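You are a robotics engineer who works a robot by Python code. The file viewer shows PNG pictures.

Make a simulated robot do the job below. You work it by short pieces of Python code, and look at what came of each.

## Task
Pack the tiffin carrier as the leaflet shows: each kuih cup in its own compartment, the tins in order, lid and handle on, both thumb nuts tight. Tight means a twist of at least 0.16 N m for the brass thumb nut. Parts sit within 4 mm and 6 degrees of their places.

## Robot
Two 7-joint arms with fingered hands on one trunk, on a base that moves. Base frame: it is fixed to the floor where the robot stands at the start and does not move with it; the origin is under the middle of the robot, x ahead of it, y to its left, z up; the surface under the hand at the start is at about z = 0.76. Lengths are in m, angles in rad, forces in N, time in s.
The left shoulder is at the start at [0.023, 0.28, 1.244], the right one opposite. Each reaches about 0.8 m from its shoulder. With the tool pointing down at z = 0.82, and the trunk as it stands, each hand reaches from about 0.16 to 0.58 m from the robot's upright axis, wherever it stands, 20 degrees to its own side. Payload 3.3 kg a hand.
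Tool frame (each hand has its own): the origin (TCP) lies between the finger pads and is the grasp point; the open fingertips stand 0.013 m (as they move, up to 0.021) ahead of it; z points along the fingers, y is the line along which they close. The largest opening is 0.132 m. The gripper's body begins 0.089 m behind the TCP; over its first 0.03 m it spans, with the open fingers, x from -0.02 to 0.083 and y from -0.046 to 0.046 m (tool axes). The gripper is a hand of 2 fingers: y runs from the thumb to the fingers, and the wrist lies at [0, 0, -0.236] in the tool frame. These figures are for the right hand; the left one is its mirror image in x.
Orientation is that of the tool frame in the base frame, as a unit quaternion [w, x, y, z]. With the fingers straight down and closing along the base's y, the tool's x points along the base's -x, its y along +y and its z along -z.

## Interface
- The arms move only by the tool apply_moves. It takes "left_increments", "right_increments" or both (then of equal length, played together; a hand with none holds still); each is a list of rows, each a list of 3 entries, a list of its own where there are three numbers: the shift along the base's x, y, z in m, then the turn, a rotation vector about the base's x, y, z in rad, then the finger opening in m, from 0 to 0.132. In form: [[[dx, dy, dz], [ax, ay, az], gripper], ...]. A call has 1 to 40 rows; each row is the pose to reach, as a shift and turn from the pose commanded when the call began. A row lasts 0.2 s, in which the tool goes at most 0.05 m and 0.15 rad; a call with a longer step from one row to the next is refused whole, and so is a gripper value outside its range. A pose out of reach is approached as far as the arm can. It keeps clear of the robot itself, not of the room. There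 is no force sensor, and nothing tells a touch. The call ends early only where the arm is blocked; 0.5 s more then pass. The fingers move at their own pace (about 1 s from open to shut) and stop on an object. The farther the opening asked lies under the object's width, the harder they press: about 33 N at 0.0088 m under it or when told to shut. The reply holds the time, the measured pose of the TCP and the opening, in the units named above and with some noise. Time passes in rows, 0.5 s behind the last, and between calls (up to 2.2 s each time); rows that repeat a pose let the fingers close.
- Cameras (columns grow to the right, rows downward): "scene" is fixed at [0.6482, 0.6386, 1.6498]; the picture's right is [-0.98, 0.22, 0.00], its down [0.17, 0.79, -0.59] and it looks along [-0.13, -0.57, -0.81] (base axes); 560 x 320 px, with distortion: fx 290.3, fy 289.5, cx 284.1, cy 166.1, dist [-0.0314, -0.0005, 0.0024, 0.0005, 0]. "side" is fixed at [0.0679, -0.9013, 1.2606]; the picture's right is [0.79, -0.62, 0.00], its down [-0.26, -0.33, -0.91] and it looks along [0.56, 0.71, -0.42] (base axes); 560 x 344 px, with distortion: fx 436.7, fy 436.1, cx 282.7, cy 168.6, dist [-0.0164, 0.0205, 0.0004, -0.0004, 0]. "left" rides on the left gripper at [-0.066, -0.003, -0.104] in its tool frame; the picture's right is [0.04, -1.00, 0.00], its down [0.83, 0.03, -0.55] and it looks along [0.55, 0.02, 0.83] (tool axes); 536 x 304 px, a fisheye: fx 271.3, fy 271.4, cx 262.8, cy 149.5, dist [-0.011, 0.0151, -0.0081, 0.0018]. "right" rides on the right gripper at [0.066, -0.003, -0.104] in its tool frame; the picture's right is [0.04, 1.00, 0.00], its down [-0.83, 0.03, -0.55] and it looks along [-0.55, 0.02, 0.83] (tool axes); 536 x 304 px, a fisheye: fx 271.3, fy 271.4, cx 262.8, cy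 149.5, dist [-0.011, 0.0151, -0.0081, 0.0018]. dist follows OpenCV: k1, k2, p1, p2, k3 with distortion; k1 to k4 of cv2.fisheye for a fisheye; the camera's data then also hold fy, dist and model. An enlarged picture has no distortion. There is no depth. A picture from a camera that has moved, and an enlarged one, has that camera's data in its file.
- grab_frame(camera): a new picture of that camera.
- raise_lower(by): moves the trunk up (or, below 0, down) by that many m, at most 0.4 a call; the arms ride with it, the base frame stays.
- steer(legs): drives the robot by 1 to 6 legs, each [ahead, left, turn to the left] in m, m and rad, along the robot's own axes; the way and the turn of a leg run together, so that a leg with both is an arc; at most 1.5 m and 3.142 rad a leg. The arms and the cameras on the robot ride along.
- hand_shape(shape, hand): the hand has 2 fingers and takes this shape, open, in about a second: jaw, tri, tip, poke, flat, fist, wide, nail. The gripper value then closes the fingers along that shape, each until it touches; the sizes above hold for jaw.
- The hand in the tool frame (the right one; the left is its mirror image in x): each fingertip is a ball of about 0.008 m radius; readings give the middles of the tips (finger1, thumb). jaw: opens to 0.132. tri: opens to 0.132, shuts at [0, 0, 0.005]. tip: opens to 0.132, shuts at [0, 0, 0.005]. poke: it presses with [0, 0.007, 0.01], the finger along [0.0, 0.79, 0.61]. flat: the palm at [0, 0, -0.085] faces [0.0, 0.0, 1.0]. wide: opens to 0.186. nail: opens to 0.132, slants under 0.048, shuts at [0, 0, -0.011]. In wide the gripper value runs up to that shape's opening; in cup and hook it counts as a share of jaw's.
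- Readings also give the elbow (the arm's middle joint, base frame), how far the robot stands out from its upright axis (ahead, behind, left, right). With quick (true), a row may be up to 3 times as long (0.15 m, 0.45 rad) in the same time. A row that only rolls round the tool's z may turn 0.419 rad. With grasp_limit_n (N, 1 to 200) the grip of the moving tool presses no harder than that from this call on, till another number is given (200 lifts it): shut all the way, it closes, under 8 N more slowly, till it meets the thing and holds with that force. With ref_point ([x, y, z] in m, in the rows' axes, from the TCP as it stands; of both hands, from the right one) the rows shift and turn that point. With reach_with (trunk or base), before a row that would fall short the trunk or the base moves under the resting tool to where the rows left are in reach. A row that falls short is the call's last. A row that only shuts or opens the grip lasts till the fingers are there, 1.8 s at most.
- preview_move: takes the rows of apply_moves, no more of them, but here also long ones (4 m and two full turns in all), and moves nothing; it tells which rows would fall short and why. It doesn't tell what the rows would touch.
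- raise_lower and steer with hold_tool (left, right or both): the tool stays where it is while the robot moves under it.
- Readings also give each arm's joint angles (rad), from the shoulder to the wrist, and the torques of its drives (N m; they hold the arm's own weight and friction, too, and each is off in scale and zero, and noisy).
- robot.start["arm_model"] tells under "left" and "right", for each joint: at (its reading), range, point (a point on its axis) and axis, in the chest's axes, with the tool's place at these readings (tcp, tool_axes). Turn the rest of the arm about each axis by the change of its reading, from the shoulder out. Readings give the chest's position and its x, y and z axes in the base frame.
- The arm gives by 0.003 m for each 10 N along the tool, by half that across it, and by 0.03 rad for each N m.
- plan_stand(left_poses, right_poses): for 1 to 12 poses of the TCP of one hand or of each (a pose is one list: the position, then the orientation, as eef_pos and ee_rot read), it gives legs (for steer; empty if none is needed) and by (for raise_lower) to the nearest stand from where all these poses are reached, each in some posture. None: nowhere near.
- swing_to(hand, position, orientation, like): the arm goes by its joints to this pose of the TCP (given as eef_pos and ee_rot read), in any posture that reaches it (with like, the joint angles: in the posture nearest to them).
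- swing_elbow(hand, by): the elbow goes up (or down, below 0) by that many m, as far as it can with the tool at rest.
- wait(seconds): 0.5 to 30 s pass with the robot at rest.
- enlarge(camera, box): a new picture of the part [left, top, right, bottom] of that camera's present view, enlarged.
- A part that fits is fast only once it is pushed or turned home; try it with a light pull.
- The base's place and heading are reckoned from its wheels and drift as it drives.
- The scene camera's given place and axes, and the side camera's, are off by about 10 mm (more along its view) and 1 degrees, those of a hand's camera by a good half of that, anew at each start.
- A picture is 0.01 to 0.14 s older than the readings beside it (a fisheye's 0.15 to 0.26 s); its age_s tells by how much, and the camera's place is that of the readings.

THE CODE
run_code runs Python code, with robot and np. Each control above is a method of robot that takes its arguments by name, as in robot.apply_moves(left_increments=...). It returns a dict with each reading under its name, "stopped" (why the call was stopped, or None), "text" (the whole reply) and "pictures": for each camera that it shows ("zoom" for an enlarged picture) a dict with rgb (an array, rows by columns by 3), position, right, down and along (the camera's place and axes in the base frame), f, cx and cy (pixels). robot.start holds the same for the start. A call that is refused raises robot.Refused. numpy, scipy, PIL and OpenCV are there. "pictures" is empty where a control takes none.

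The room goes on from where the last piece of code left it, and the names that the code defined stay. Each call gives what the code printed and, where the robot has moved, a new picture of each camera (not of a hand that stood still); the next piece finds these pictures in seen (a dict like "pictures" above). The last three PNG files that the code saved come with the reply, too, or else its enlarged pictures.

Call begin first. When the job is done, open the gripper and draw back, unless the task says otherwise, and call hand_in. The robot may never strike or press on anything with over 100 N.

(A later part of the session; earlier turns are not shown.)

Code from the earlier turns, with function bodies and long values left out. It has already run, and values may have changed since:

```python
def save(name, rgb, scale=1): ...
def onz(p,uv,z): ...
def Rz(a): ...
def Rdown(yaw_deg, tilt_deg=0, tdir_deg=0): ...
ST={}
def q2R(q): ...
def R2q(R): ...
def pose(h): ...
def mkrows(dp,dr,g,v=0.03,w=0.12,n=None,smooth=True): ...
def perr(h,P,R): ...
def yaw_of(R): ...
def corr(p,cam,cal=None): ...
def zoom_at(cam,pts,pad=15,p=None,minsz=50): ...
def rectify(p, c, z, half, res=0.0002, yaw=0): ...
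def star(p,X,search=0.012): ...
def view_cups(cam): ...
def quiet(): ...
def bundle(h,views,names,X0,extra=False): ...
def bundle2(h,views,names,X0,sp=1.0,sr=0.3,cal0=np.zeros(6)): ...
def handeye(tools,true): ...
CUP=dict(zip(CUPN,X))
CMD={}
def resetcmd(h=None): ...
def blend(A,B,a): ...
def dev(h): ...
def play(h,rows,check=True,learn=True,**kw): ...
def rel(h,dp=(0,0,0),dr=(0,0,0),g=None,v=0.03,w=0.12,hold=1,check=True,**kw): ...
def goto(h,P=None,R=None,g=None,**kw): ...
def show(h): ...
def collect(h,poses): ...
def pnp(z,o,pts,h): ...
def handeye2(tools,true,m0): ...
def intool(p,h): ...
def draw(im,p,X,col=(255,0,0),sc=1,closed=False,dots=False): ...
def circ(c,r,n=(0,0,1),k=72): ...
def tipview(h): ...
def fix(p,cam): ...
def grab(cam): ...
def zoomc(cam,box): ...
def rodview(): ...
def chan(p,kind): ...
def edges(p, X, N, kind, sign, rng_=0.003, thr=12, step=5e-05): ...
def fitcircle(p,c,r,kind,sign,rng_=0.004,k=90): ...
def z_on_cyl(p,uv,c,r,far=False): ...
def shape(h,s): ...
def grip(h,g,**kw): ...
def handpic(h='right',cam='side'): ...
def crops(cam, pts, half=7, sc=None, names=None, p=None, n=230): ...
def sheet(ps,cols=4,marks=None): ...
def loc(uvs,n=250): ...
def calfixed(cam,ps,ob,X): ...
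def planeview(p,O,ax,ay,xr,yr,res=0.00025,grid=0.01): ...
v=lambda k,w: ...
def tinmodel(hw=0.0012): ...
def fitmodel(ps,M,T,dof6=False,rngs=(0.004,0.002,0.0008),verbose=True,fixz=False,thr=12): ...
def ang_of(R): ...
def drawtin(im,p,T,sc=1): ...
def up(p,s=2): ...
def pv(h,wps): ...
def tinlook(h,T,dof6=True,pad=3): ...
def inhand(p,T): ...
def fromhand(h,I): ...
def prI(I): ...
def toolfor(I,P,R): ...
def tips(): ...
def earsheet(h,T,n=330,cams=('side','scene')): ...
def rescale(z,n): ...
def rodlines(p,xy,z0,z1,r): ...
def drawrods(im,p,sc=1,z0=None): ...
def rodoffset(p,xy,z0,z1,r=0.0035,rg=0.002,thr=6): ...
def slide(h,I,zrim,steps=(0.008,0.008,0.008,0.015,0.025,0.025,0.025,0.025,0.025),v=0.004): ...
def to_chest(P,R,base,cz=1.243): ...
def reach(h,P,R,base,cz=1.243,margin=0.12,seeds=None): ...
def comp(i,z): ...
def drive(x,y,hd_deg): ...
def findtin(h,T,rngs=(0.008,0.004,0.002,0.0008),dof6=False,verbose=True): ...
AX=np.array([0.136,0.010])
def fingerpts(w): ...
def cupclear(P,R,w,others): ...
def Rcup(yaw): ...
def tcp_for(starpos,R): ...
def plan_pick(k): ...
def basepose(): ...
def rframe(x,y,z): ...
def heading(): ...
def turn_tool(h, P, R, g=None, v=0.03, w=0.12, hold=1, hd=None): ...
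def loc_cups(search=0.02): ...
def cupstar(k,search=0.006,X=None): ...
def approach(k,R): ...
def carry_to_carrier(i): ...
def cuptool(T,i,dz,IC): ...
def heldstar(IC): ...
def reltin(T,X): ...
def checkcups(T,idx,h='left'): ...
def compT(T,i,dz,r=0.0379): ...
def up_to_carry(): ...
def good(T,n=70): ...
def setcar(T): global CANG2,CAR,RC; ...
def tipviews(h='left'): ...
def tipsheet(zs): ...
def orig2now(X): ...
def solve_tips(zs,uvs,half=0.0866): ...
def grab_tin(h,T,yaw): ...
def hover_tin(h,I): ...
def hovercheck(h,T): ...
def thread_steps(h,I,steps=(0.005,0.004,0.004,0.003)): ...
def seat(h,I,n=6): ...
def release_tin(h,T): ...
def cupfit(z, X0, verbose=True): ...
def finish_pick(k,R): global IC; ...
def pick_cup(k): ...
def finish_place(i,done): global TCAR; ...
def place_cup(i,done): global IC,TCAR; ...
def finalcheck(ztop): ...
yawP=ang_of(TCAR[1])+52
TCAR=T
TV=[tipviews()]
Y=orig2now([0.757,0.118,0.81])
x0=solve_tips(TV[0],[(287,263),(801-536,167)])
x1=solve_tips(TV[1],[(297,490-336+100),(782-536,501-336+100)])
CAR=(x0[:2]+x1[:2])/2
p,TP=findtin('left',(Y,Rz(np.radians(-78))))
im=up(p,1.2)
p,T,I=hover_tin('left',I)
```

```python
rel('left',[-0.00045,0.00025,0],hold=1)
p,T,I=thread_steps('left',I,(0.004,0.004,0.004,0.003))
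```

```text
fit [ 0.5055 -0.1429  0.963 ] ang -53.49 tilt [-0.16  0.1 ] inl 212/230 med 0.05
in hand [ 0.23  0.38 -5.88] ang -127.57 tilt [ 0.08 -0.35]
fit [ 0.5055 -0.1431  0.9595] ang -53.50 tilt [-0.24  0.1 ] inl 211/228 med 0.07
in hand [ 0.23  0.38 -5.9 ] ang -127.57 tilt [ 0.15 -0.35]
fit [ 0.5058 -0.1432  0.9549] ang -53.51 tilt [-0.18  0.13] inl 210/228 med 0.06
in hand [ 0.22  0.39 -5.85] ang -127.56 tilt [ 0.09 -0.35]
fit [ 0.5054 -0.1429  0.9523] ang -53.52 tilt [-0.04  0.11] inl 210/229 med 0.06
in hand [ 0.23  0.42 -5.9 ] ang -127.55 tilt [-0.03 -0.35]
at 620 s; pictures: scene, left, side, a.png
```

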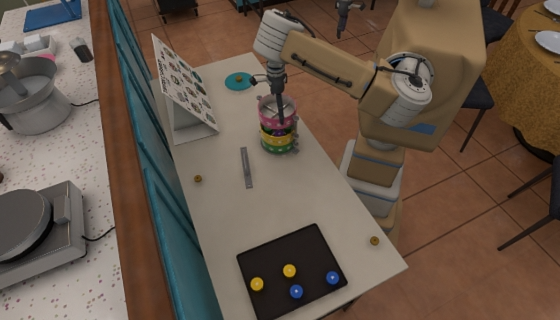

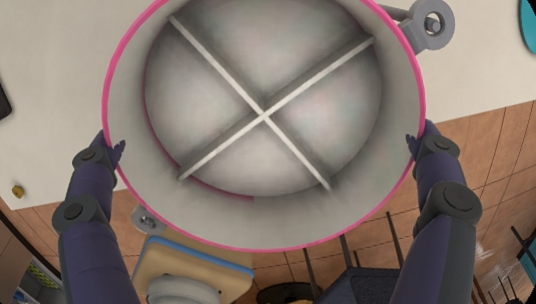

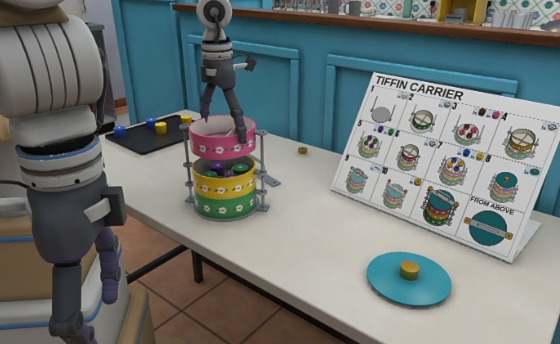

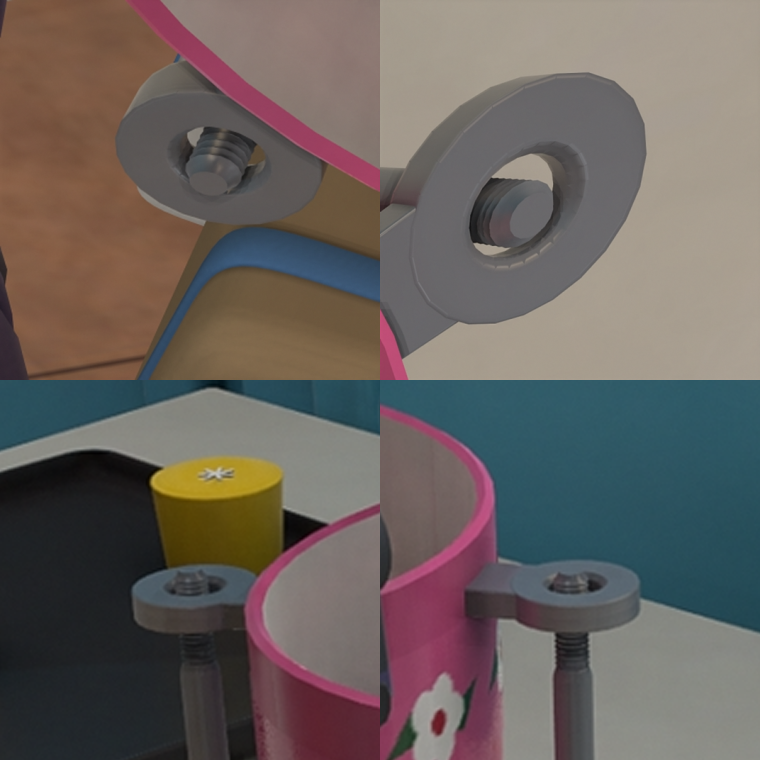

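```python
rel('left',[-0.0007,0.0005,0],hold=1)
p,T=slide('left',I,0.9105);I=inhand(p,T)
p,T=seat('left',I)
save('a.png',zoom_at('side',[np.r_[0.5098,-0.1328,0.76],np.r_[0.5098,-0.1328,0.93]],30)['rgb'],2)
```

```text
[ 0.5048 -0.1422  0.9443] ang -53.54 in hand [ 0.24  0.41 -5.89] ang -127.54 tilt [ 0.01 -0.36]
[ 0.5046 -0.1425  0.936 ] ang -53.50 in hand [ 0.24  0.4  -5.82] ang -127.56 tilt [ 0.08 -0.33]
[ 0.505  -0.1428  0.9283] ang -53.52 in hand [ 0.23  0.42 -5.85] ang -127.55 tilt [ 0.08 -0.32]
[ 0.5047 -0.1425  0.913 ] ang -53.51 in hand [ 0.23  0.41 -5.77] ang -127.55 tilt [-0.02 -0.33]
[ 0.5046 -0.1423  0.9107] ang -53.53 in hand [ 0.24  0.42 -5.82] ang -127.53 tilt [ 0.09 -0.35]
[ 0.5044 -0.1427  0.9096] in hand [ 0.23  0.41 -5.82] ang -127.54 tilt [ 0.07 -0.36]
[ 0.5046 -0.1428  0.9082] in hand [ 0.27  0.44 -5.94] ang -127.54 tilt [-0.03 -0.43]
[ 0.5046 -0.1428  0.9076] in hand [ 0.2   0.34 -6.09] ang -127.55 tilt [-0.06 -0.42]
touch
at 627 s; pictures: scene, left, side, a.png
```

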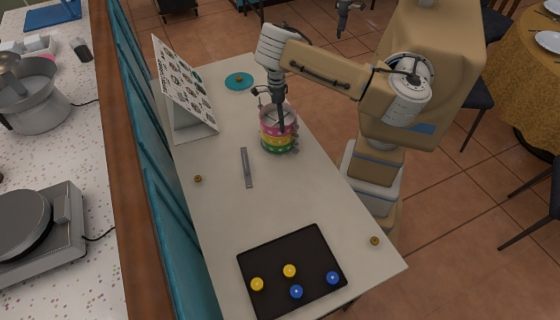

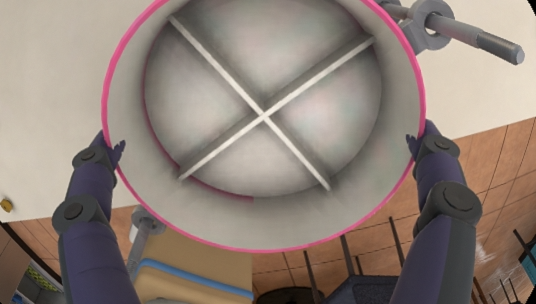

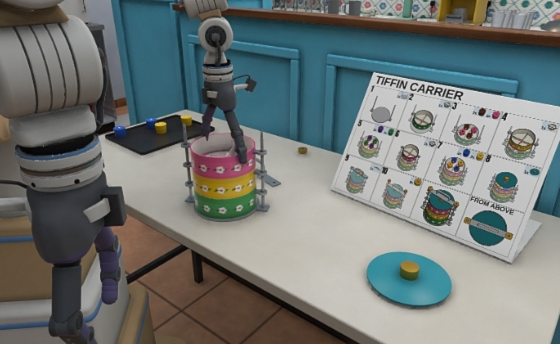

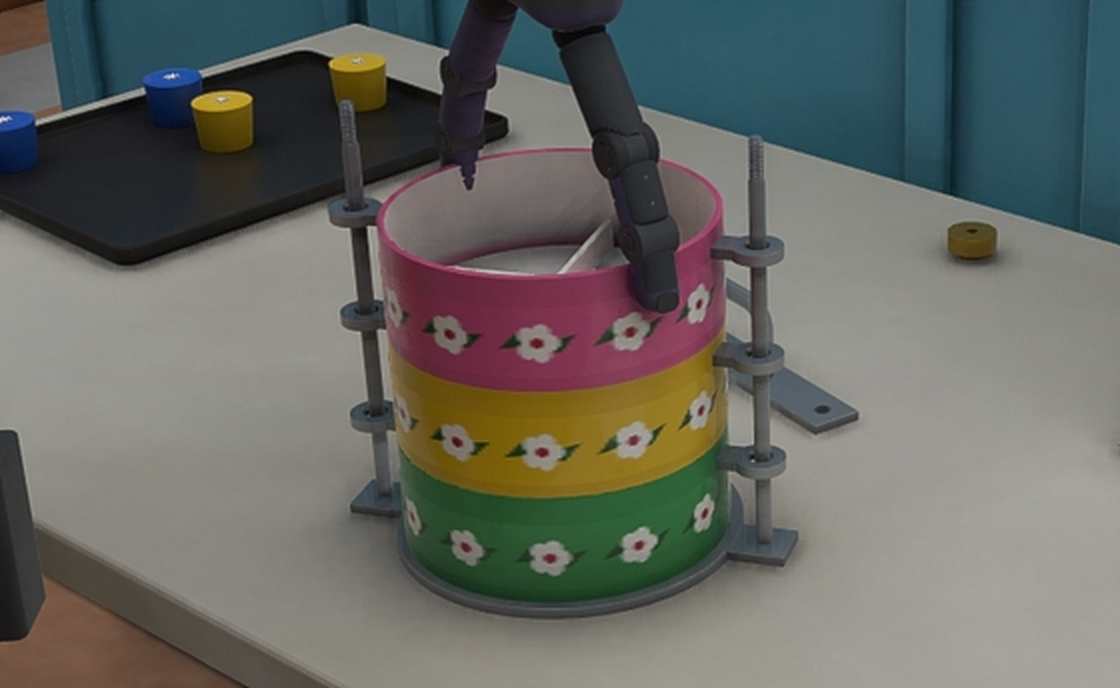

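```python
quiet()
p,TCAR=release_tin('left',T)
shape('left','jaw');grip('left',0.05)
z=pick_cup('blue1');p=place_cup(1,[]);quiet()
```

```text
fit [ 0.5043 -0.1431  0.9093] ang -53.48 tilt [ 0.01 -0.12] inl 218/232 med 0.06
fit [ 0.5038 -0.1424  0.9101] ang -53.42 tilt [0. 0.] inl 202/232 med 0.06
blue1 yaw 40 clear 0.066 heading 15.0
base [0.1346, 0.0147, 0.247] [0.463, 0.297, 0.465, 0.628]
cups seen 2 shift [-3.3 -0.7 -0.7] rot 0.10 res max 0.01
refine [1.2 1.5 0. ]
at grasp [-0.8  0.8  0. ]
size z -0.0036
closed [ 0.8 -1.3  0. ] 0.0307 IC [-2.5808  0.3402 -2.7752] size z -0.003
lifted [0.   0.02 0.  ]
base [0.1349, 0.0067, -0.792] [0.496, 0.304, 0.387, 0.629]
fit [ 0.5045 -0.1439  0.9093] ang -53.48 tilt [0. 0.] inl 136/150 med 0.06
fit [ 0.5046 -0.1433  0.9093] ang -53.47 tilt [0. 0.] inl 152/164 med 0.05
in hand shift [-0.68  0.35  0.  ]
rel [-26.6  28.1  -6.1]
rel [-26.8  26.3  -6.1]
 step [0.0002 0.0001] [-27.5  26.4 -12.6]
 step [0.0015 0.0006] [-26.6  25.8 -13.5]
fit [ 0.5052 -0.1437  0.9089] ang -53.71 tilt [0. 0.] inl 197/214 med 0.06
 comp 1 [-26.3  25.8 -15. ]
at 673 s; pictures: scene, right, left, side, q.png
```

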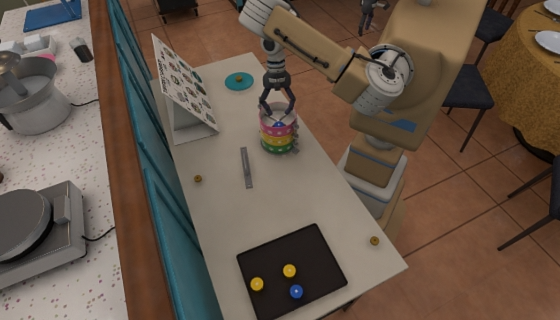

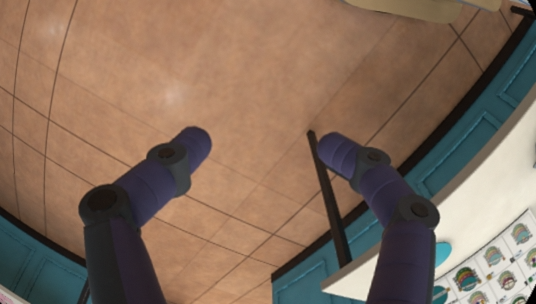

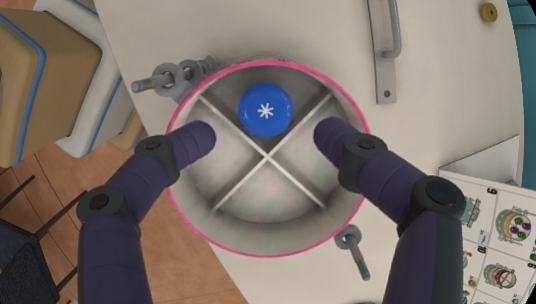

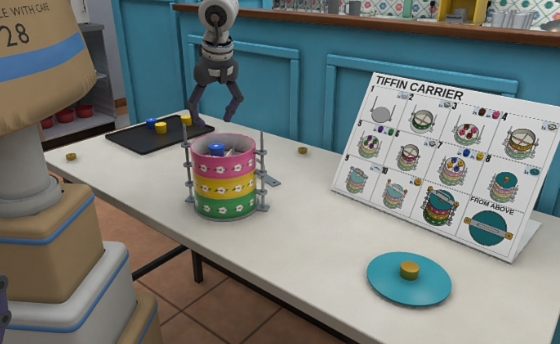

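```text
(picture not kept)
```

```python
quiet();z=pick_cup('yellow2');p=place_cup(0,[1]);quiet()
```

```text
yellow2 yaw 25 clear 0.051 heading -5.8
base [0.1383, 0.0024, -0.1] [0.461, 0.306, 0.449, 0.628]
cups seen 3 shift [ 5.  -1.7  0.8] rot -0.18 res max 0.02
refine [-0.7  1.3  0. ]
at grasp [ 1.5 -0.2  0. ]
size z -0.0042
closed [-0.7  1.   0. ] 0.031 IC [-2.9535  0.6806 -2.5225] size z -0.0036
lifted [0.01 0.04 0.  ]
base [0.1333, 0.014, -0.79] [0.464, 0.306, 0.447, 0.628]
fit [ 0.5055 -0.1422  0.9098] ang -53.48 tilt [0. 0.] inl 129/140 med 0.06
fit [ 0.5052 -0.1432  0.91  ] ang -53.35 tilt [0. 0.] inl 158/164 med 0.05
in hand shift [ 0.14 -0.01  0.  ]
rel [27.3 26.3 -5.6]
 step [0.0021 0.0008] [ 27.8  25.3 -12.3]
 step [0.0018 0.0016] [ 27.6  25.3 -12.7]
 step [0.0005 0.0035] [ 27.4  25.4 -13.3]
fit [ 0.5047 -0.1428  0.9097] ang -53.42 tilt [0. 0.] inl 191/210 med 0.05
 comp 1 [-26.8  25.7 -15. ]
 comp 0 [ 26.5  25.5 -15. ]
at 710 s; pictures: scene, right, left, side, q.png
```

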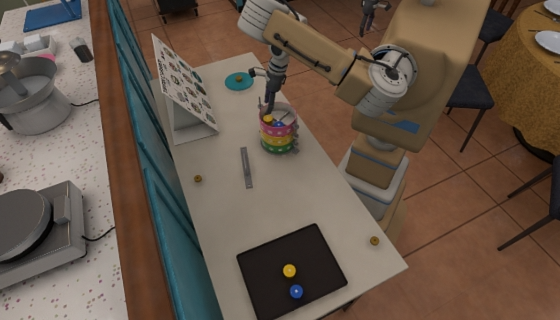

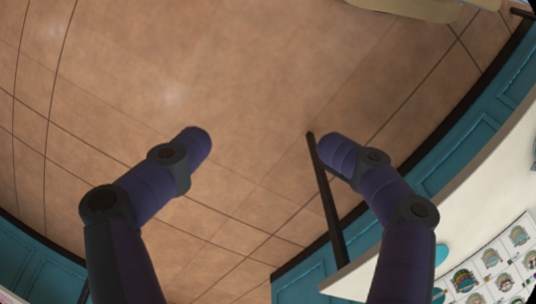

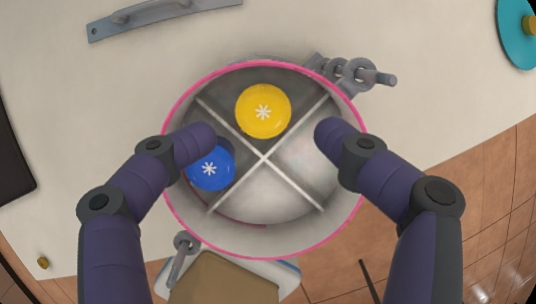

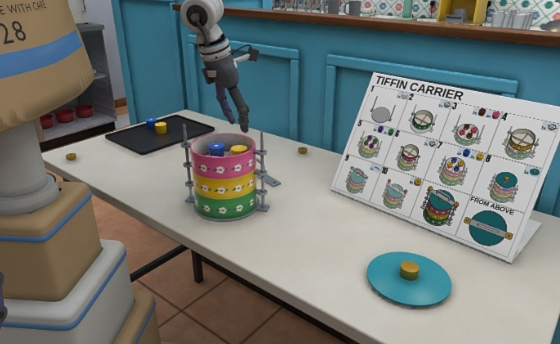

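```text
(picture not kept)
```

```python
quiet();z=pick_cup('blue2');p=place_cup(3,[0,1]);quiet()
```

```text
blue2 yaw 55 clear 0.016 heading 2.0
base [0.1397, 0.0152, 0.04] [0.465, 0.3, 0.427, 0.628]
cups seen 2 shift [-5.3  4.1 -0.5] rot 0.34 res max 0.02
refine [1.2 0.7 0. ]
at grasp [0.6 0.6 0. ]
size z -0.0046
closed [-0.8  0.1  0. ] 0.0309 IC [-2.8761  0.3623 -2.2409] size z -0.0046
lifted [ 0.01 -0.01  0.  ]
base [0.1365, 0.0057, -0.788] [0.46, 0.31, 0.541, 0.627]
fit [ 0.5066 -0.1394  0.9092] ang -52.95 tilt [0. 0.] inl 137/148 med 0.06
fit [ 0.5066 -0.1398  0.9097] ang -52.94 tilt [0. 0.] inl 152/164 med 0.06
in hand shift [0.22 0.03 0.  ]
rel [ 26.2 -28.9  -5.9]
rel [ 27.2 -26.3  -5.3]
 step [-0.0003  0.0019] [ 26.3 -25.6 -12.5]
 step [0.0009 0.0041] [ 26.4 -25.5 -13. ]
 step [0.0016 0.0076] [ 26.3 -25.4 -13.9]
fit [ 0.5068 -0.1385  0.909 ] ang -53.03 tilt [0. 0.] inl 203/215 med 0.10
 comp 0 [ 26.5  25.7 -15. ]
 comp 1 [-26.8  26.  -15. ]
 comp 3 [ 25.7 -25.5 -15. ]
at 750 s; pictures: scene, right, left, side, q.png
```

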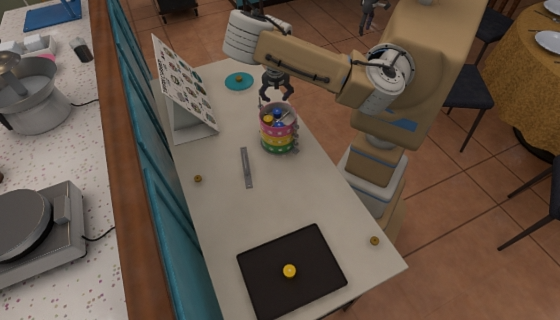

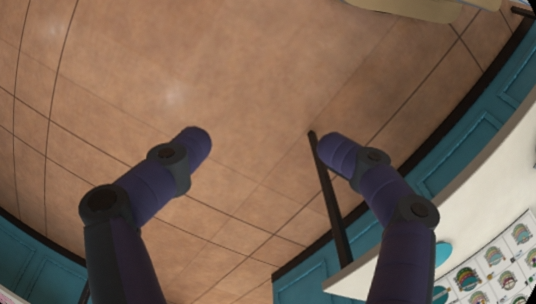

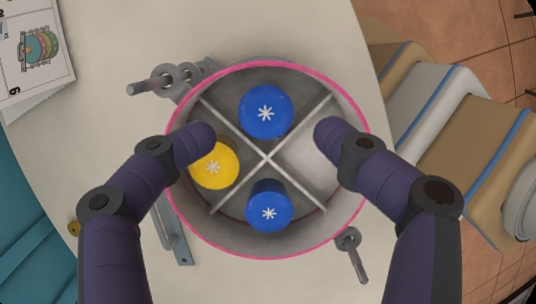

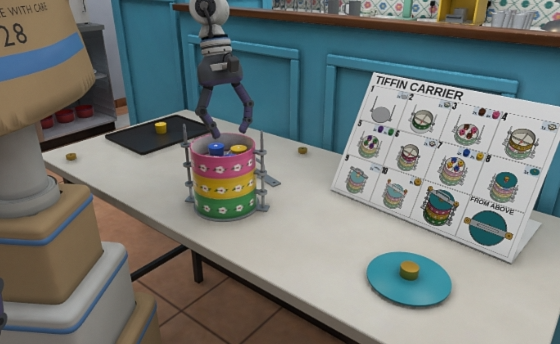

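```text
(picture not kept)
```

```python
quiet();print(CUP['yellow1']);CUP['yellow1'][2]=0.7948
z=pick_cup('yellow1');p=place_cup(2,[0,1,3]);goto('left',[*CMD['left'][0][:2],1.04]);finalcheck(0.908)
```

```text
[0.5931 0.3886 0.796 ]
yellow1 yaw 30 clear 1.000 heading 1.9
base [0.1352, 0.0103, 0.035] [0.467, 0.3, 0.464, 0.628]
cups seen 1 shift [-1.5  1.  -0. ] rot 0.00 res max 0.00
refine [-0.3  1.1  0. ]
at grasp [ 0.5 -0.3  0. ]
size z -0.0016
closed [-1.   1.5  0. ] 0.0303 IC [-2.2562  0.43   -2.6091] size z -0.0012
lifted [ 0.03 -0.01  0.  ]
base [0.1295, 0.0101, -0.794] [0.517, 0.309, 0.469, 0.628]
fit [ 0.5063 -0.1387  0.9088] ang -53.12 tilt [0. 0.] inl 135/142 med 0.09
fit [ 0.5069 -0.1388  0.909 ] ang -53.04 tilt [0. 0.] inl 153/160 med 0.09
in hand shift [ 0.31 -0.    0.  ]
rel [-26.6 -25.7  -4.8]
rel [-26.1 -27.1  -5. ]
 step [-0.0031  0.0006] [-27.2 -26.8 -13.4]
fit [ 0.5062 -0.1392  0.9094] ang -53.15 tilt [0. 0.] inl 206/214 med 0.10
 comp 0 [ 26.9  25.8 -15. ]
 comp 1 [-26.4  26.  -15. ]
 comp 3 [ 26.1 -25.4 -15. ]
 comp 2 [-27.1 -26.5 -15. ]
fit [ 0.5065 -0.1392  0.9091] ang -53.08 tilt [0. 0.] inl 227/232 med 0.09
 comp 0 [ 26.8  25.8 -15. ]
 comp 1 [-26.5  26.  -15. ]
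 comp 2 [-27.2 -26.5 -15. ]
 comp 3 [ 26.  -25.5 -15. ]
at 796 s; pictures: scene, right, left, side, q.png, a.png
```

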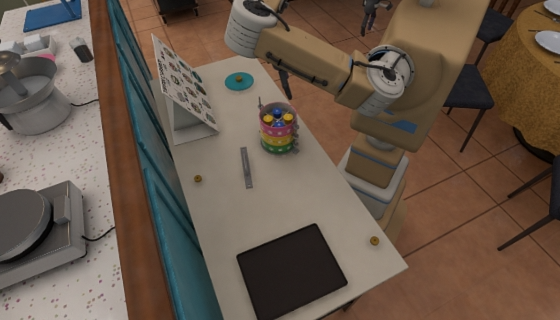

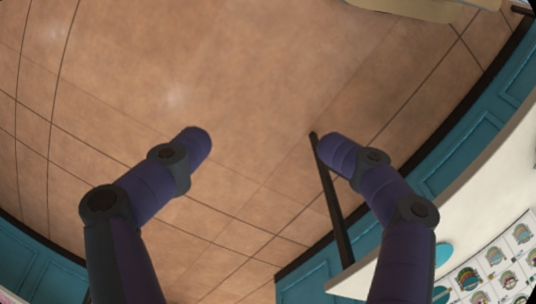

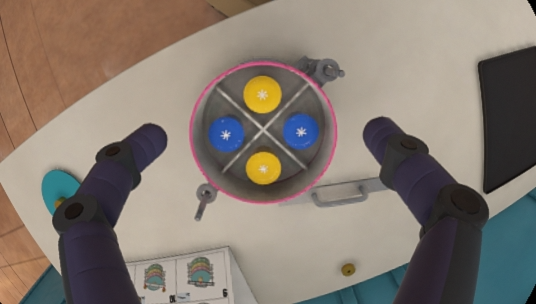

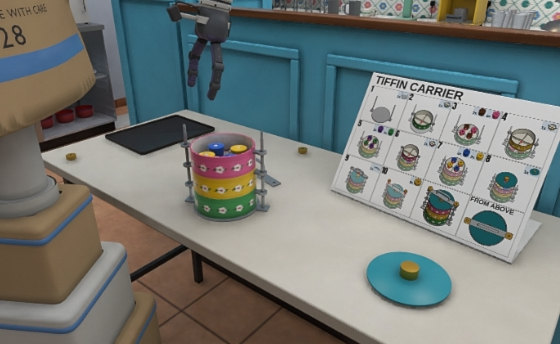

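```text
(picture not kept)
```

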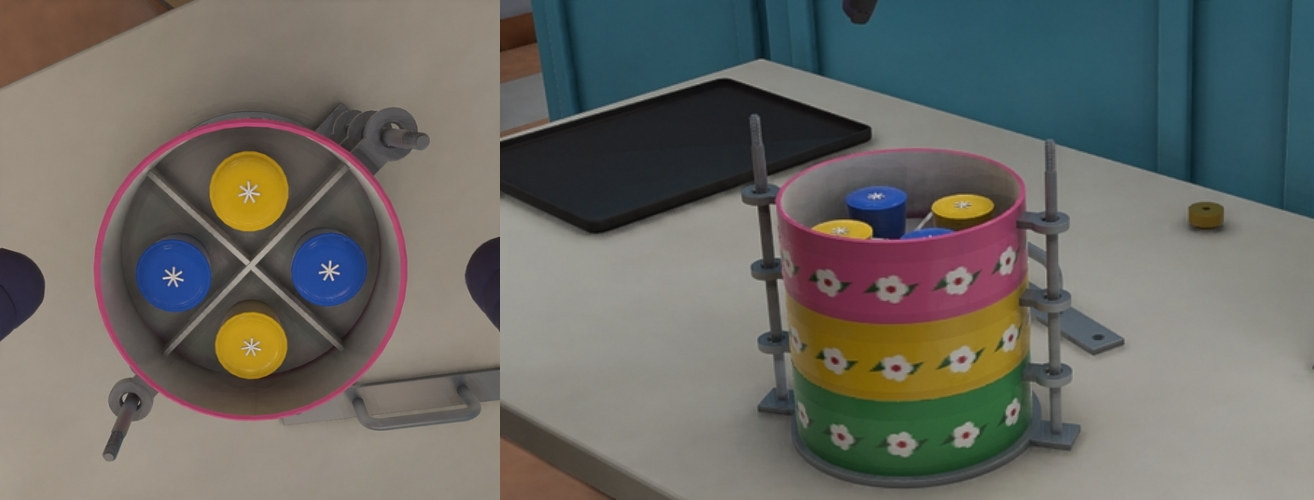

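```python
zs=zoomc('side',[355,240,465,315]);save('b.png',zs['rgb'],1.6)
turn_tool('left',rframe(0.38,0.30,1.04),Rdown(heading()+60))
drive(0.158,-0.088,3);show('right')
LID=orig2now([0.61,-0.535,0.78]);print(LID)
print(pv('right',[(np.r_[LID[:2],0.92],Rdown(0)),(np.r_[LID[:2],0.78],Rdown(0)),(np.r_[LID[:2],1.0],Rdown(0)),(np.r_[TCAR[0][:2],1.0],Rdown(38)),(np.r_[TCAR[0][:2],0.92],Rdown(38))]))
goto('right',[LID[0]-0.03,LID[1]+0.01,0.93],Rdown(0),g=0.06,hold=3);show('right')
LV=[zoom_at('right',circ(LID,0.085),3)];save('a.png',LV[0]['rgb'],1.5)
```

```text
base [0.1595, -0.0908, 0.063] [0.449, 0.293, 0.503, 0.628]
right cmd [ 0.4793 -0.5403  0.961 ] yaw 1.7 z [-0.004  0.002 -1.   ] dev [0. 0. 0.] [0. 0. 0.] w 0.0504 q [ 2.28  1.32 -2.34  2.01 -1.42  0.11  0.67] chest z 1.2503
[ 0.5962 -0.5438  0.78  ]
every row is in reach
right cmd [ 0.5653 -0.5338  0.9296] yaw -0.1 z [ 0.  0. -1.] dev [-0.8 -0.1 -0.4] [ 0.    0.   -0.06] w 0.0595 q [ 2.01  1.03 -2.3   1.61 -1.2   0.2   0.61] chest z 1.2503
at 809 s; pictures: scene, right, left, side, b.png, a.png
```

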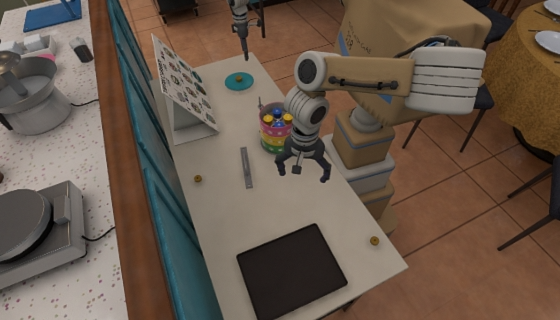

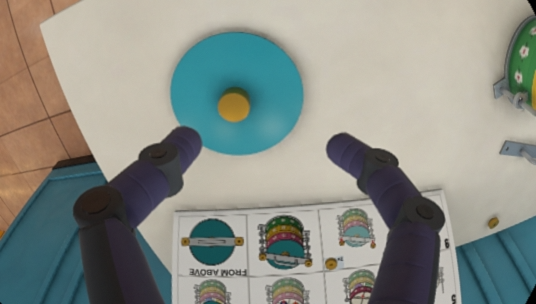

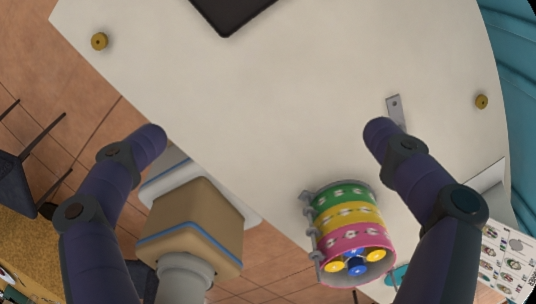

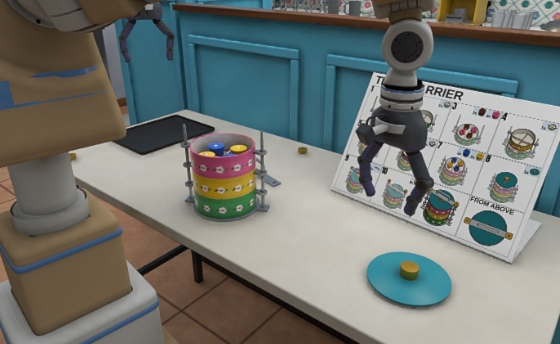

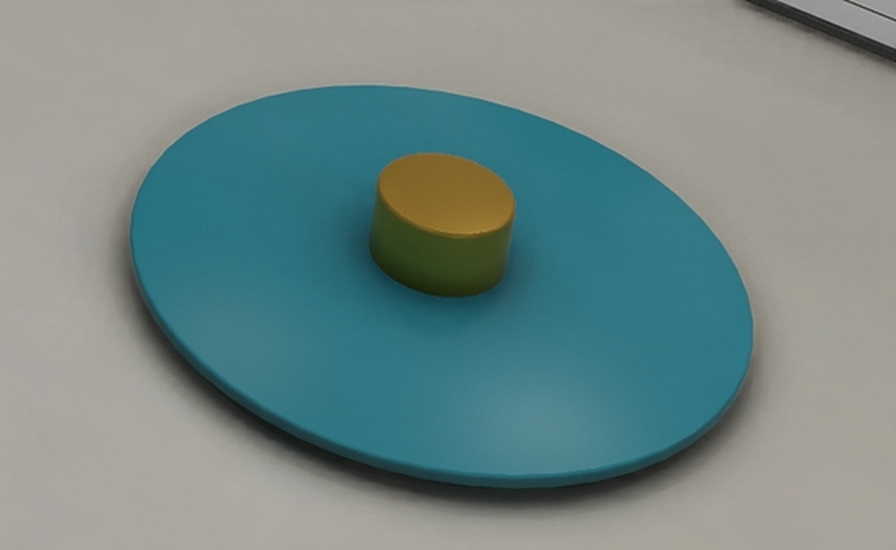

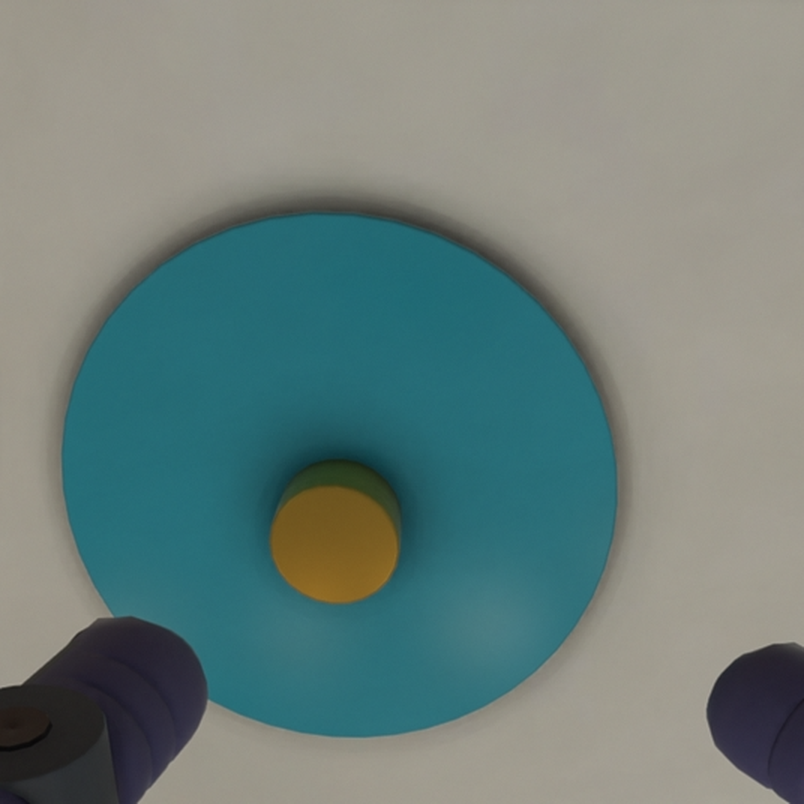

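```python
k0=onz(LV[0],[(336/1.5,545/1.5)],0.79)[0];print(k0)
goto('right',[k0[0]-0.075,k0[1]+0.02,0.85],hold=3);LV.append(zoom_at('right',circ(k0-[0,0,0.015],0.08),3))
goto('right',[k0[0],k0[1],0.87],hold=3);LV.append(zoom_at('right',circ(k0-[0,0,0.015],0.08),3))
for zz in (0.765,0.770,0.775):
    print('edge',zz,[np.round(np.r_[f[0][:2],f[1],f[2]],4) for f in (fitcircle(p,[k0[0],k0[1],zz],0.069,'sat',-1,0.008) for p in LV)])
for zz in (0.785,0.790,0.795):
    print('knob',zz,[np.round(np.r_[f[0][:2],f[1],f[2]],4) for f in (fitcircle(p,[k0[0],k0[1],zz],0.015,'gray',-1,0.005) for p in LV)])
save('a.png',np.hstack([LV[1]['rgb'],LV[2]['rgb']]))
```

```text
[ 0.6092 -0.5608  0.79  ]
edge 0.765 [array([ 0.6111, -0.5616,  0.0724,  0.056 ]), array([ 0.6129, -0.5611,  0.0729,  0.0982]), array([ 0.6123, -0.5624,  0.0723,  0.0489])]
edge 0.77 [array([ 0.609 , -0.5612,  0.071 ,  0.0512]), array([ 0.6089, -0.5607,  0.071 ,  0.1041]), array([ 0.6105, -0.5625,  0.0705,  0.0503])]
edge 0.775 [array([ 0.6068, -0.5608,  0.0697,  0.0515]), array([ 0.6049, -0.5603,  0.069 ,  0.0982]), array([ 0.6088, -0.5626,  0.0688,  0.0473])]
knob 0.785 [array([ 0.6118, -0.5619,  0.0158,  0.0754]), array([ 0.6145, -0.5612,  0.0156,  0.1003]), array([ 0.6127, -0.5624,  0.0158,  0.0544])]
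knob 0.79 [array([ 0.6095, -0.5614,  0.0155,  0.059 ]), array([ 0.6101, -0.5607,  0.0151,  0.0872]), array([ 0.6107, -0.5625,  0.0154,  0.054 ])]
knob 0.795 [array([ 0.6071, -0.5609,  0.0152,  0.0696]), array([ 0.6056, -0.5602,  0.0146,  0.105 ]), array([ 0.6088, -0.5626,  0.0149,  0.0543])]
at 811 s; pictures: scene, right, side, a.png
```

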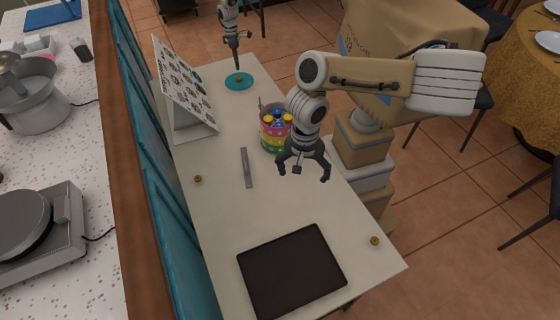

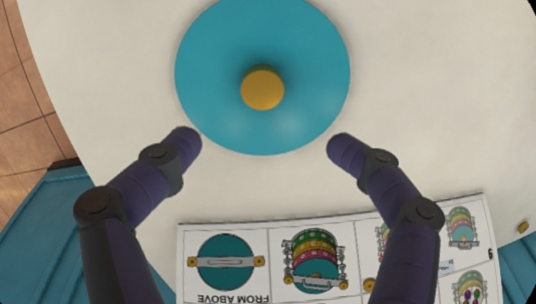

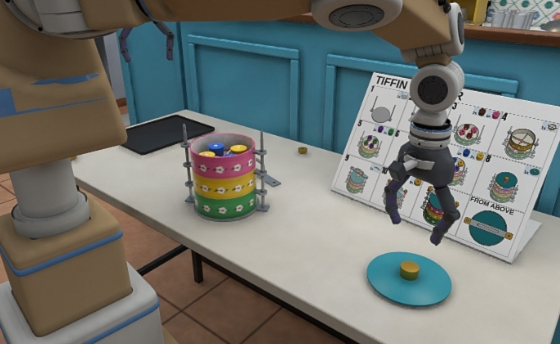

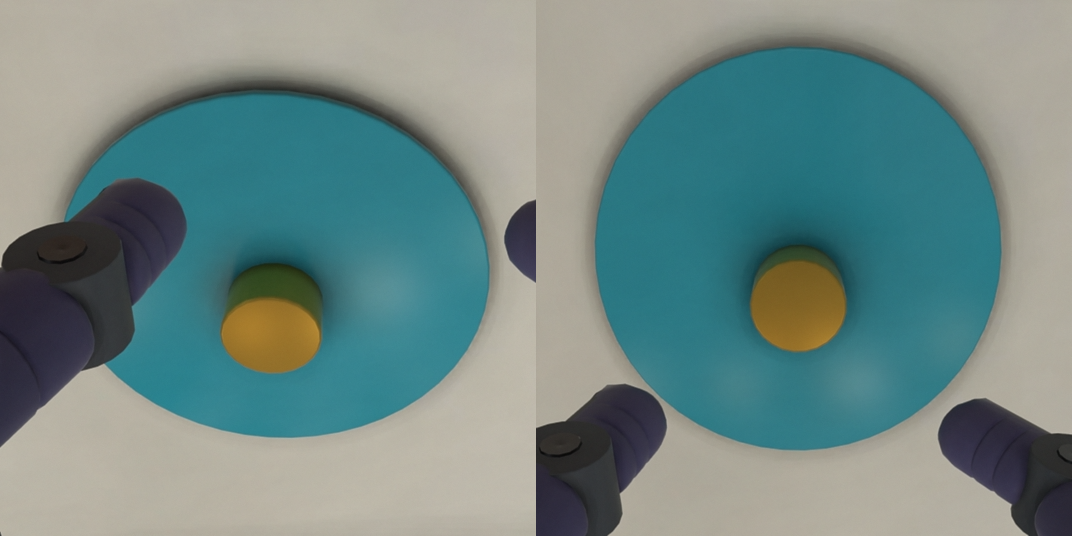

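```python
LIDK=np.array([0.6107,-0.5625,0.790])
goto('right',[0.58,-0.5,1.0]);goto('right',np.r_[TCAR[0][:2],1.0],Rdown(0),g=0.10,hold=3);show('right')
p,T=findtin('right',TCAR);goto('right',np.r_[T[0][:2],0.96],hold=3,v=0.015);p,TR=findtin('right',T);good(TR,150);setcar(TR);ZT=TR[0][2]+0.0385
TV=[tipviews('right')];save('a.png',tipsheet(TV[0])[100:436]);show('right')
```

```text
right cmd [ 0.5063 -0.1395  0.9998] yaw -0.0 z [-0. -0. -1.] dev [ 0.9 -1.8 -0.8] [-0.1 -0.  -0.1] w 0.0991 q [ 2.01  0.06 -1.86  1.79 -1.22  0.35  1.79] chest z 1.2433
fit [ 0.5074 -0.1379  0.9097] ang -52.63 tilt [0. 0.] inl 220/232 med 0.11
fit [ 0.5063 -0.137   0.9094] ang -52.51 tilt [0. 0.] inl 224/232 med 0.10
right cmd [ 0.5074 -0.1378  0.9599] yaw -0.0 z [-0.    -0.001 -1.   ] dev [-0.4  0.3 -0.3] [-0.18  0.1  -0.08] w 0.0991 q [ 1.92  0.03 -1.93  1.77 -1.16  0.26  1.79] chest z 1.2465
at 819 s; pictures: scene, right, side, a.png
```

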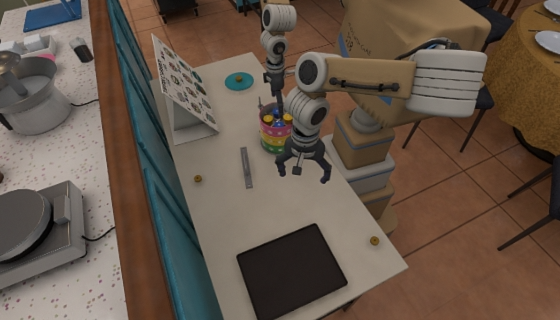

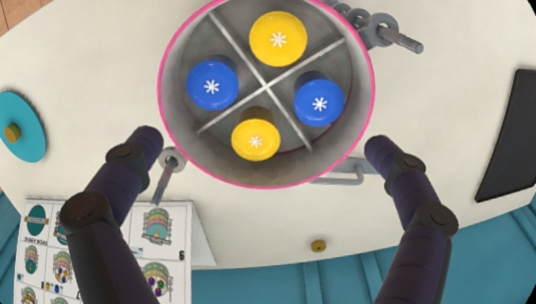

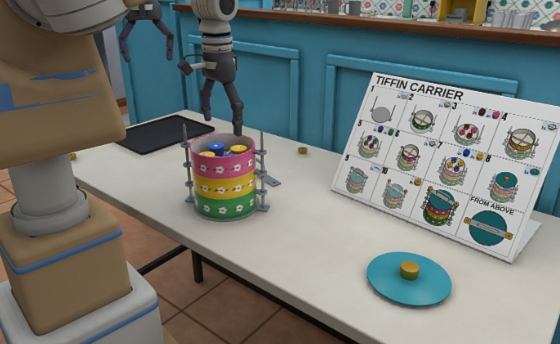

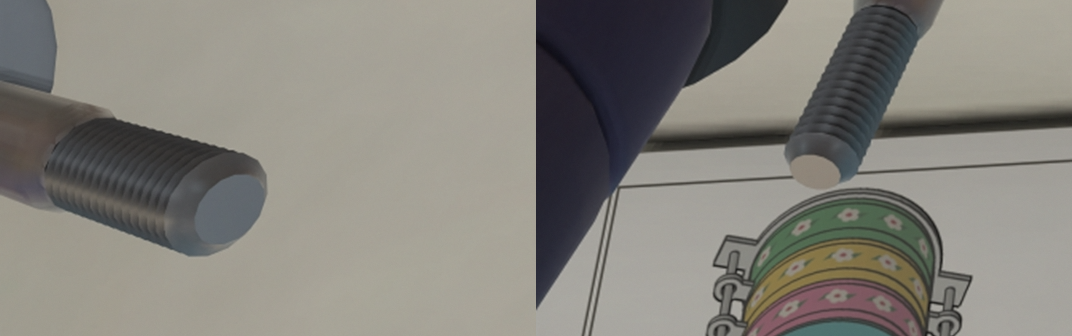

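```python
xt=solve_tips(TV[0],[(229,309),(815-536,272)]);OFF=TR[0]-xt[:3];print('tin minus tips',OFF*1000)
TIPS_R=xt.copy();TCMD=CMD['right']
goto('right',np.r_[CMD['right'][0][:2],1.0]);goto('right',[0.58,-0.5,0.99],g=0.045);goto('right',LIDK+[0,0,0.04],hold=3)
X=circ([0,0,0],0.071,k=120)[:-1];Xk=circ([0,0,0],0.0153,k=60)[:-1]
LIDM=[(X+[0,0,-0.021],X/0.071,'sat',-1),(Xk,Xk/0.0153,'gray',-1)]
def lidlook(h,T,dof6=False,rngs=(0.003,0.0015,0.0008)):
    p=zoom_at(h,circ(T[0]-[0,0,0.02],0.08),3);return p,fitmodel(p,LIDM,T,dof6,rngs)
p,TL=lidlook('right',(LIDK,np.eye(3)))
goto('right',np.r_[TL[0][:2],0.7905],v=0.008,hold=3,learn=False);p,TL=lidlook('right',TL);prI(inhand(p,TL))
im=up(p,1.2);draw(im,p,circ(TL[0],0.0153),sc=1.2);draw(im,p,circ(TL[0]-[0,0,0.021],0.071),sc=1.2);save('a.png',im)
save('b.png',zoomc('side',[365,235,455,295])['rgb'],1.5)
```

```text
tips [ 0.5074 -0.1371  0.948 ] -52.33
tin minus tips [ -1.1111   0.1397 -38.6335]
fit [ 0.6094 -0.5613  0.7905] ang -0.11 tilt [0. 0.] inl 147/151 med 0.07
fit [ 0.61   -0.561   0.7897] ang -0.98 tilt [0. 0.] inl 138/149 med 0.07
in hand [-0.95  0.8   0.79] ang -179.14 tilt [ 0.08 -0.02]
at 827 s; pictures: scene, right, side, a.png, b.png
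```

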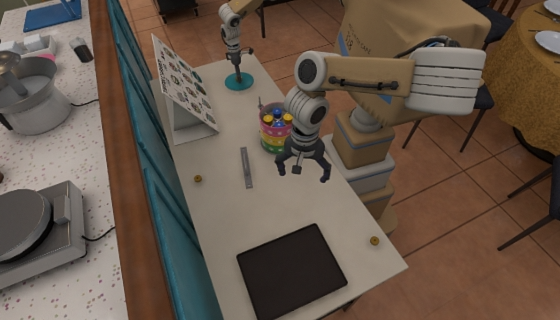

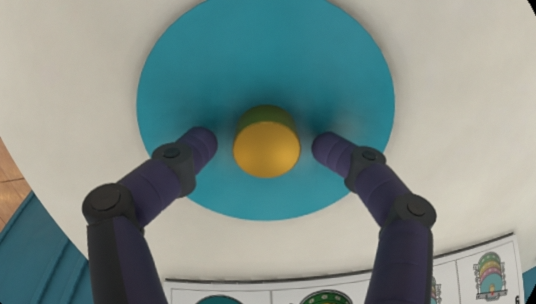

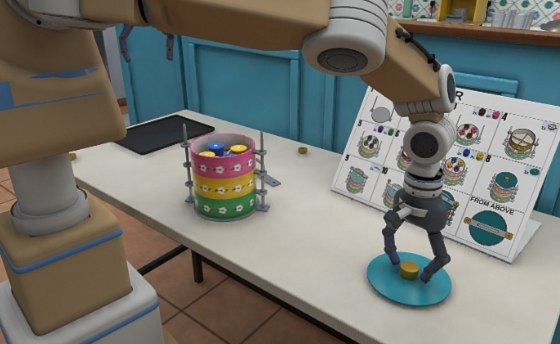

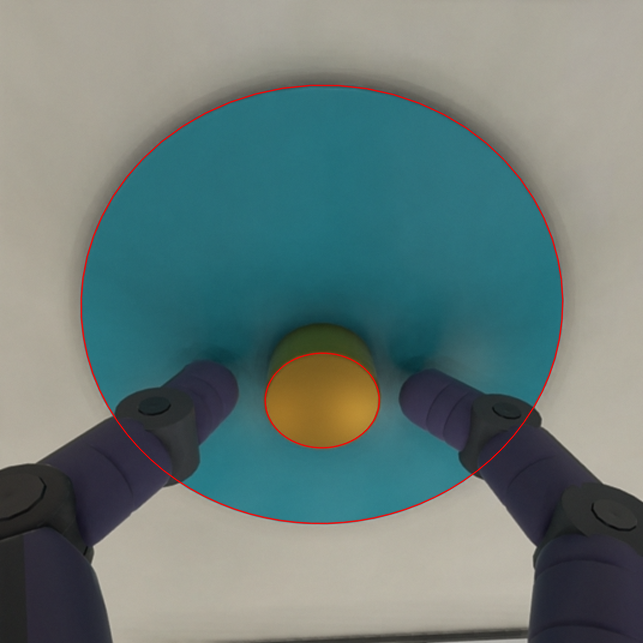

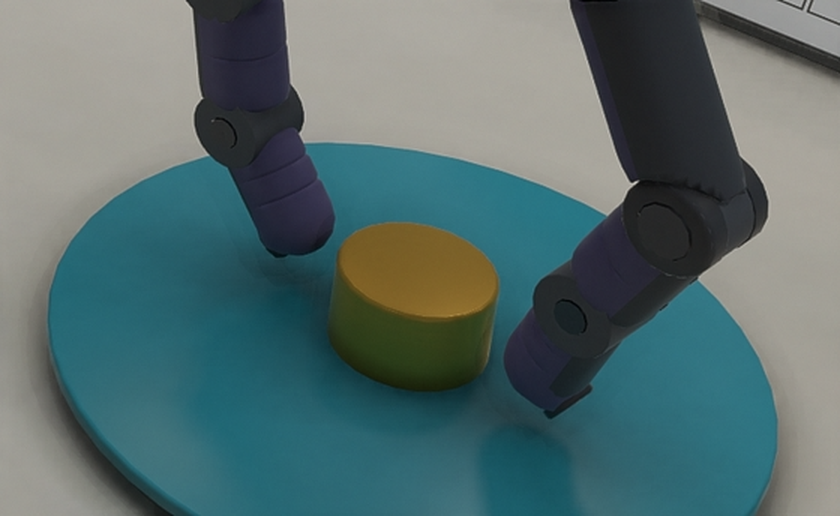

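```python
rel('right',[0.0008,0.0005,-0.0013],hold=2)
grip('right',0.016,grasp_limit_n=15);grip('right',0.016);print(ST['right_gripper_width'],ST['right_fingertips'])
p,TL=lidlook('right',TL,True);IL=inhand(p,TL);prI(IL)
rel('right',[0,0,0.02],v=0.005,hold=3);p,TL=lidlook('right',fromhand('right',IL),True);IL=inhand(p,TL);prI(IL)
rel('right',[0,0,0.05],v=0.015,hold=3);p,TL=lidlook('right',fromhand('right',IL),True);IL=inhand(p,TL);prI(IL)
goto('right',[0.58,-0.5,1.005],v=0.02,hold=3);p,TL=lidlook('right',fromhand('right',IL),True);IL=inhand(p,TL);prI(IL)
save('b.png',zoom_at('side',circ(TL[0]-[0,0,0.02],0.08),10)['rgb'],1.5)
```

```text
0.0281 [[-0.0003, 0.0206, 0.0051], [-0.0003, -0.0217, 0.0037]]
fit [ 0.6096 -0.561   0.7908] ang -0.61 tilt [-0.29  0.12] inl 141/150 med 0.06
in hand [-0.03  0.29 -1.5 ] ang -179.51 tilt [0.38 0.07]
fit [ 0.6102 -0.5607  0.8106] ang -0.66 tilt [-0.29  0.15] inl 143/152 med 0.06
in hand [-0.06  0.35 -1.48] ang -179.47 tilt [0.39 0.11]
fit [ 0.6103 -0.5608  0.8599] ang -0.78 tilt [-0.34  0.16] inl 145/154 med 0.07
in hand [-0.09  0.37 -1.43] ang -179.35 tilt [0.43 0.12]
fit [ 0.5802 -0.5     1.006 ] ang -1.23 tilt [-0.36  0.16] inl 147/153 med 0.06
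in hand [-0.14  0.41 -1.44] ang -178.93 tilt [0.45 0.12]
at 836 s; pictures: scene, right, side, b.png
```

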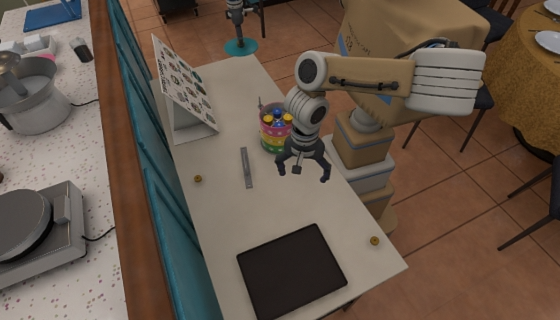

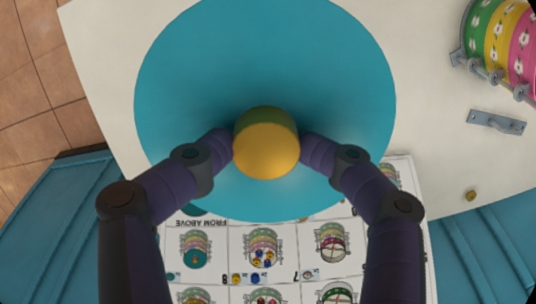

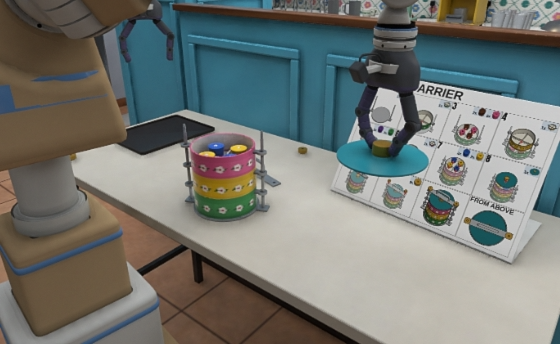

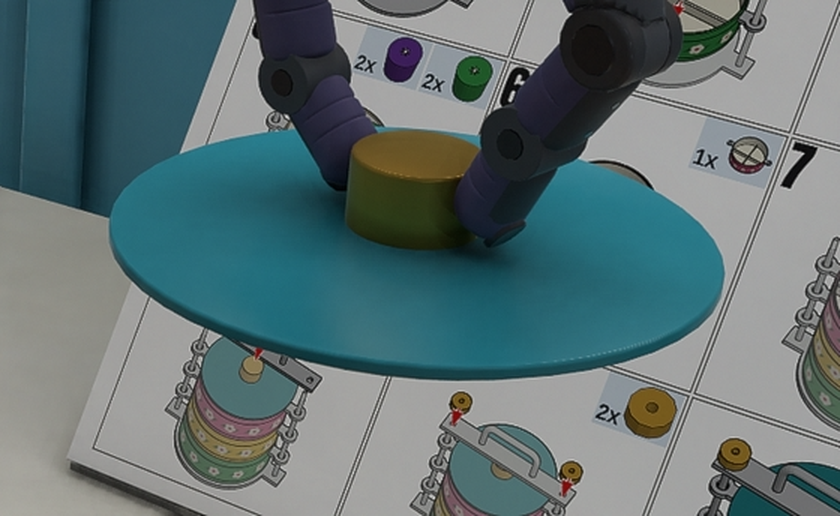

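```python
goto('right',np.r_[TR[0][:2],1.005]-CMD['right'][1]@IL[0],v=0.02,hold=2)
goto('right',np.r_[TR[0][:2],0.9615]-CMD['right'][1]@IL[0],v=0.012,hold=3)
p,TL=lidlook('right',fromhand('right',IL),True);IL=inhand(p,TL);prI(IL)
TV=[tipviews('right')];save('a.png',tipsheet(TV[0])[100:436]);show('right')
```

```text
fit [ 0.5061 -0.137   0.9613] ang -0.95 tilt [-0.34  0.46] inl 153/159 med 0.07
in hand [-0.29  0.5  -1.31] ang -179.21 tilt [0.45 0.35]
right cmd [ 0.5061 -0.1374  0.9601] yaw -0.1 z [-0.001 -0.001 -1.   ] dev [ 0.3 -0.2  0. ] [-0.05  0.04 -0.09] w 0.0277 q [ 1.92  0.04 -1.92  1.77 -1.18  0.26  1.79] chest z 1.2453
at 842 s; pictures: scene, right, side, a.png
```

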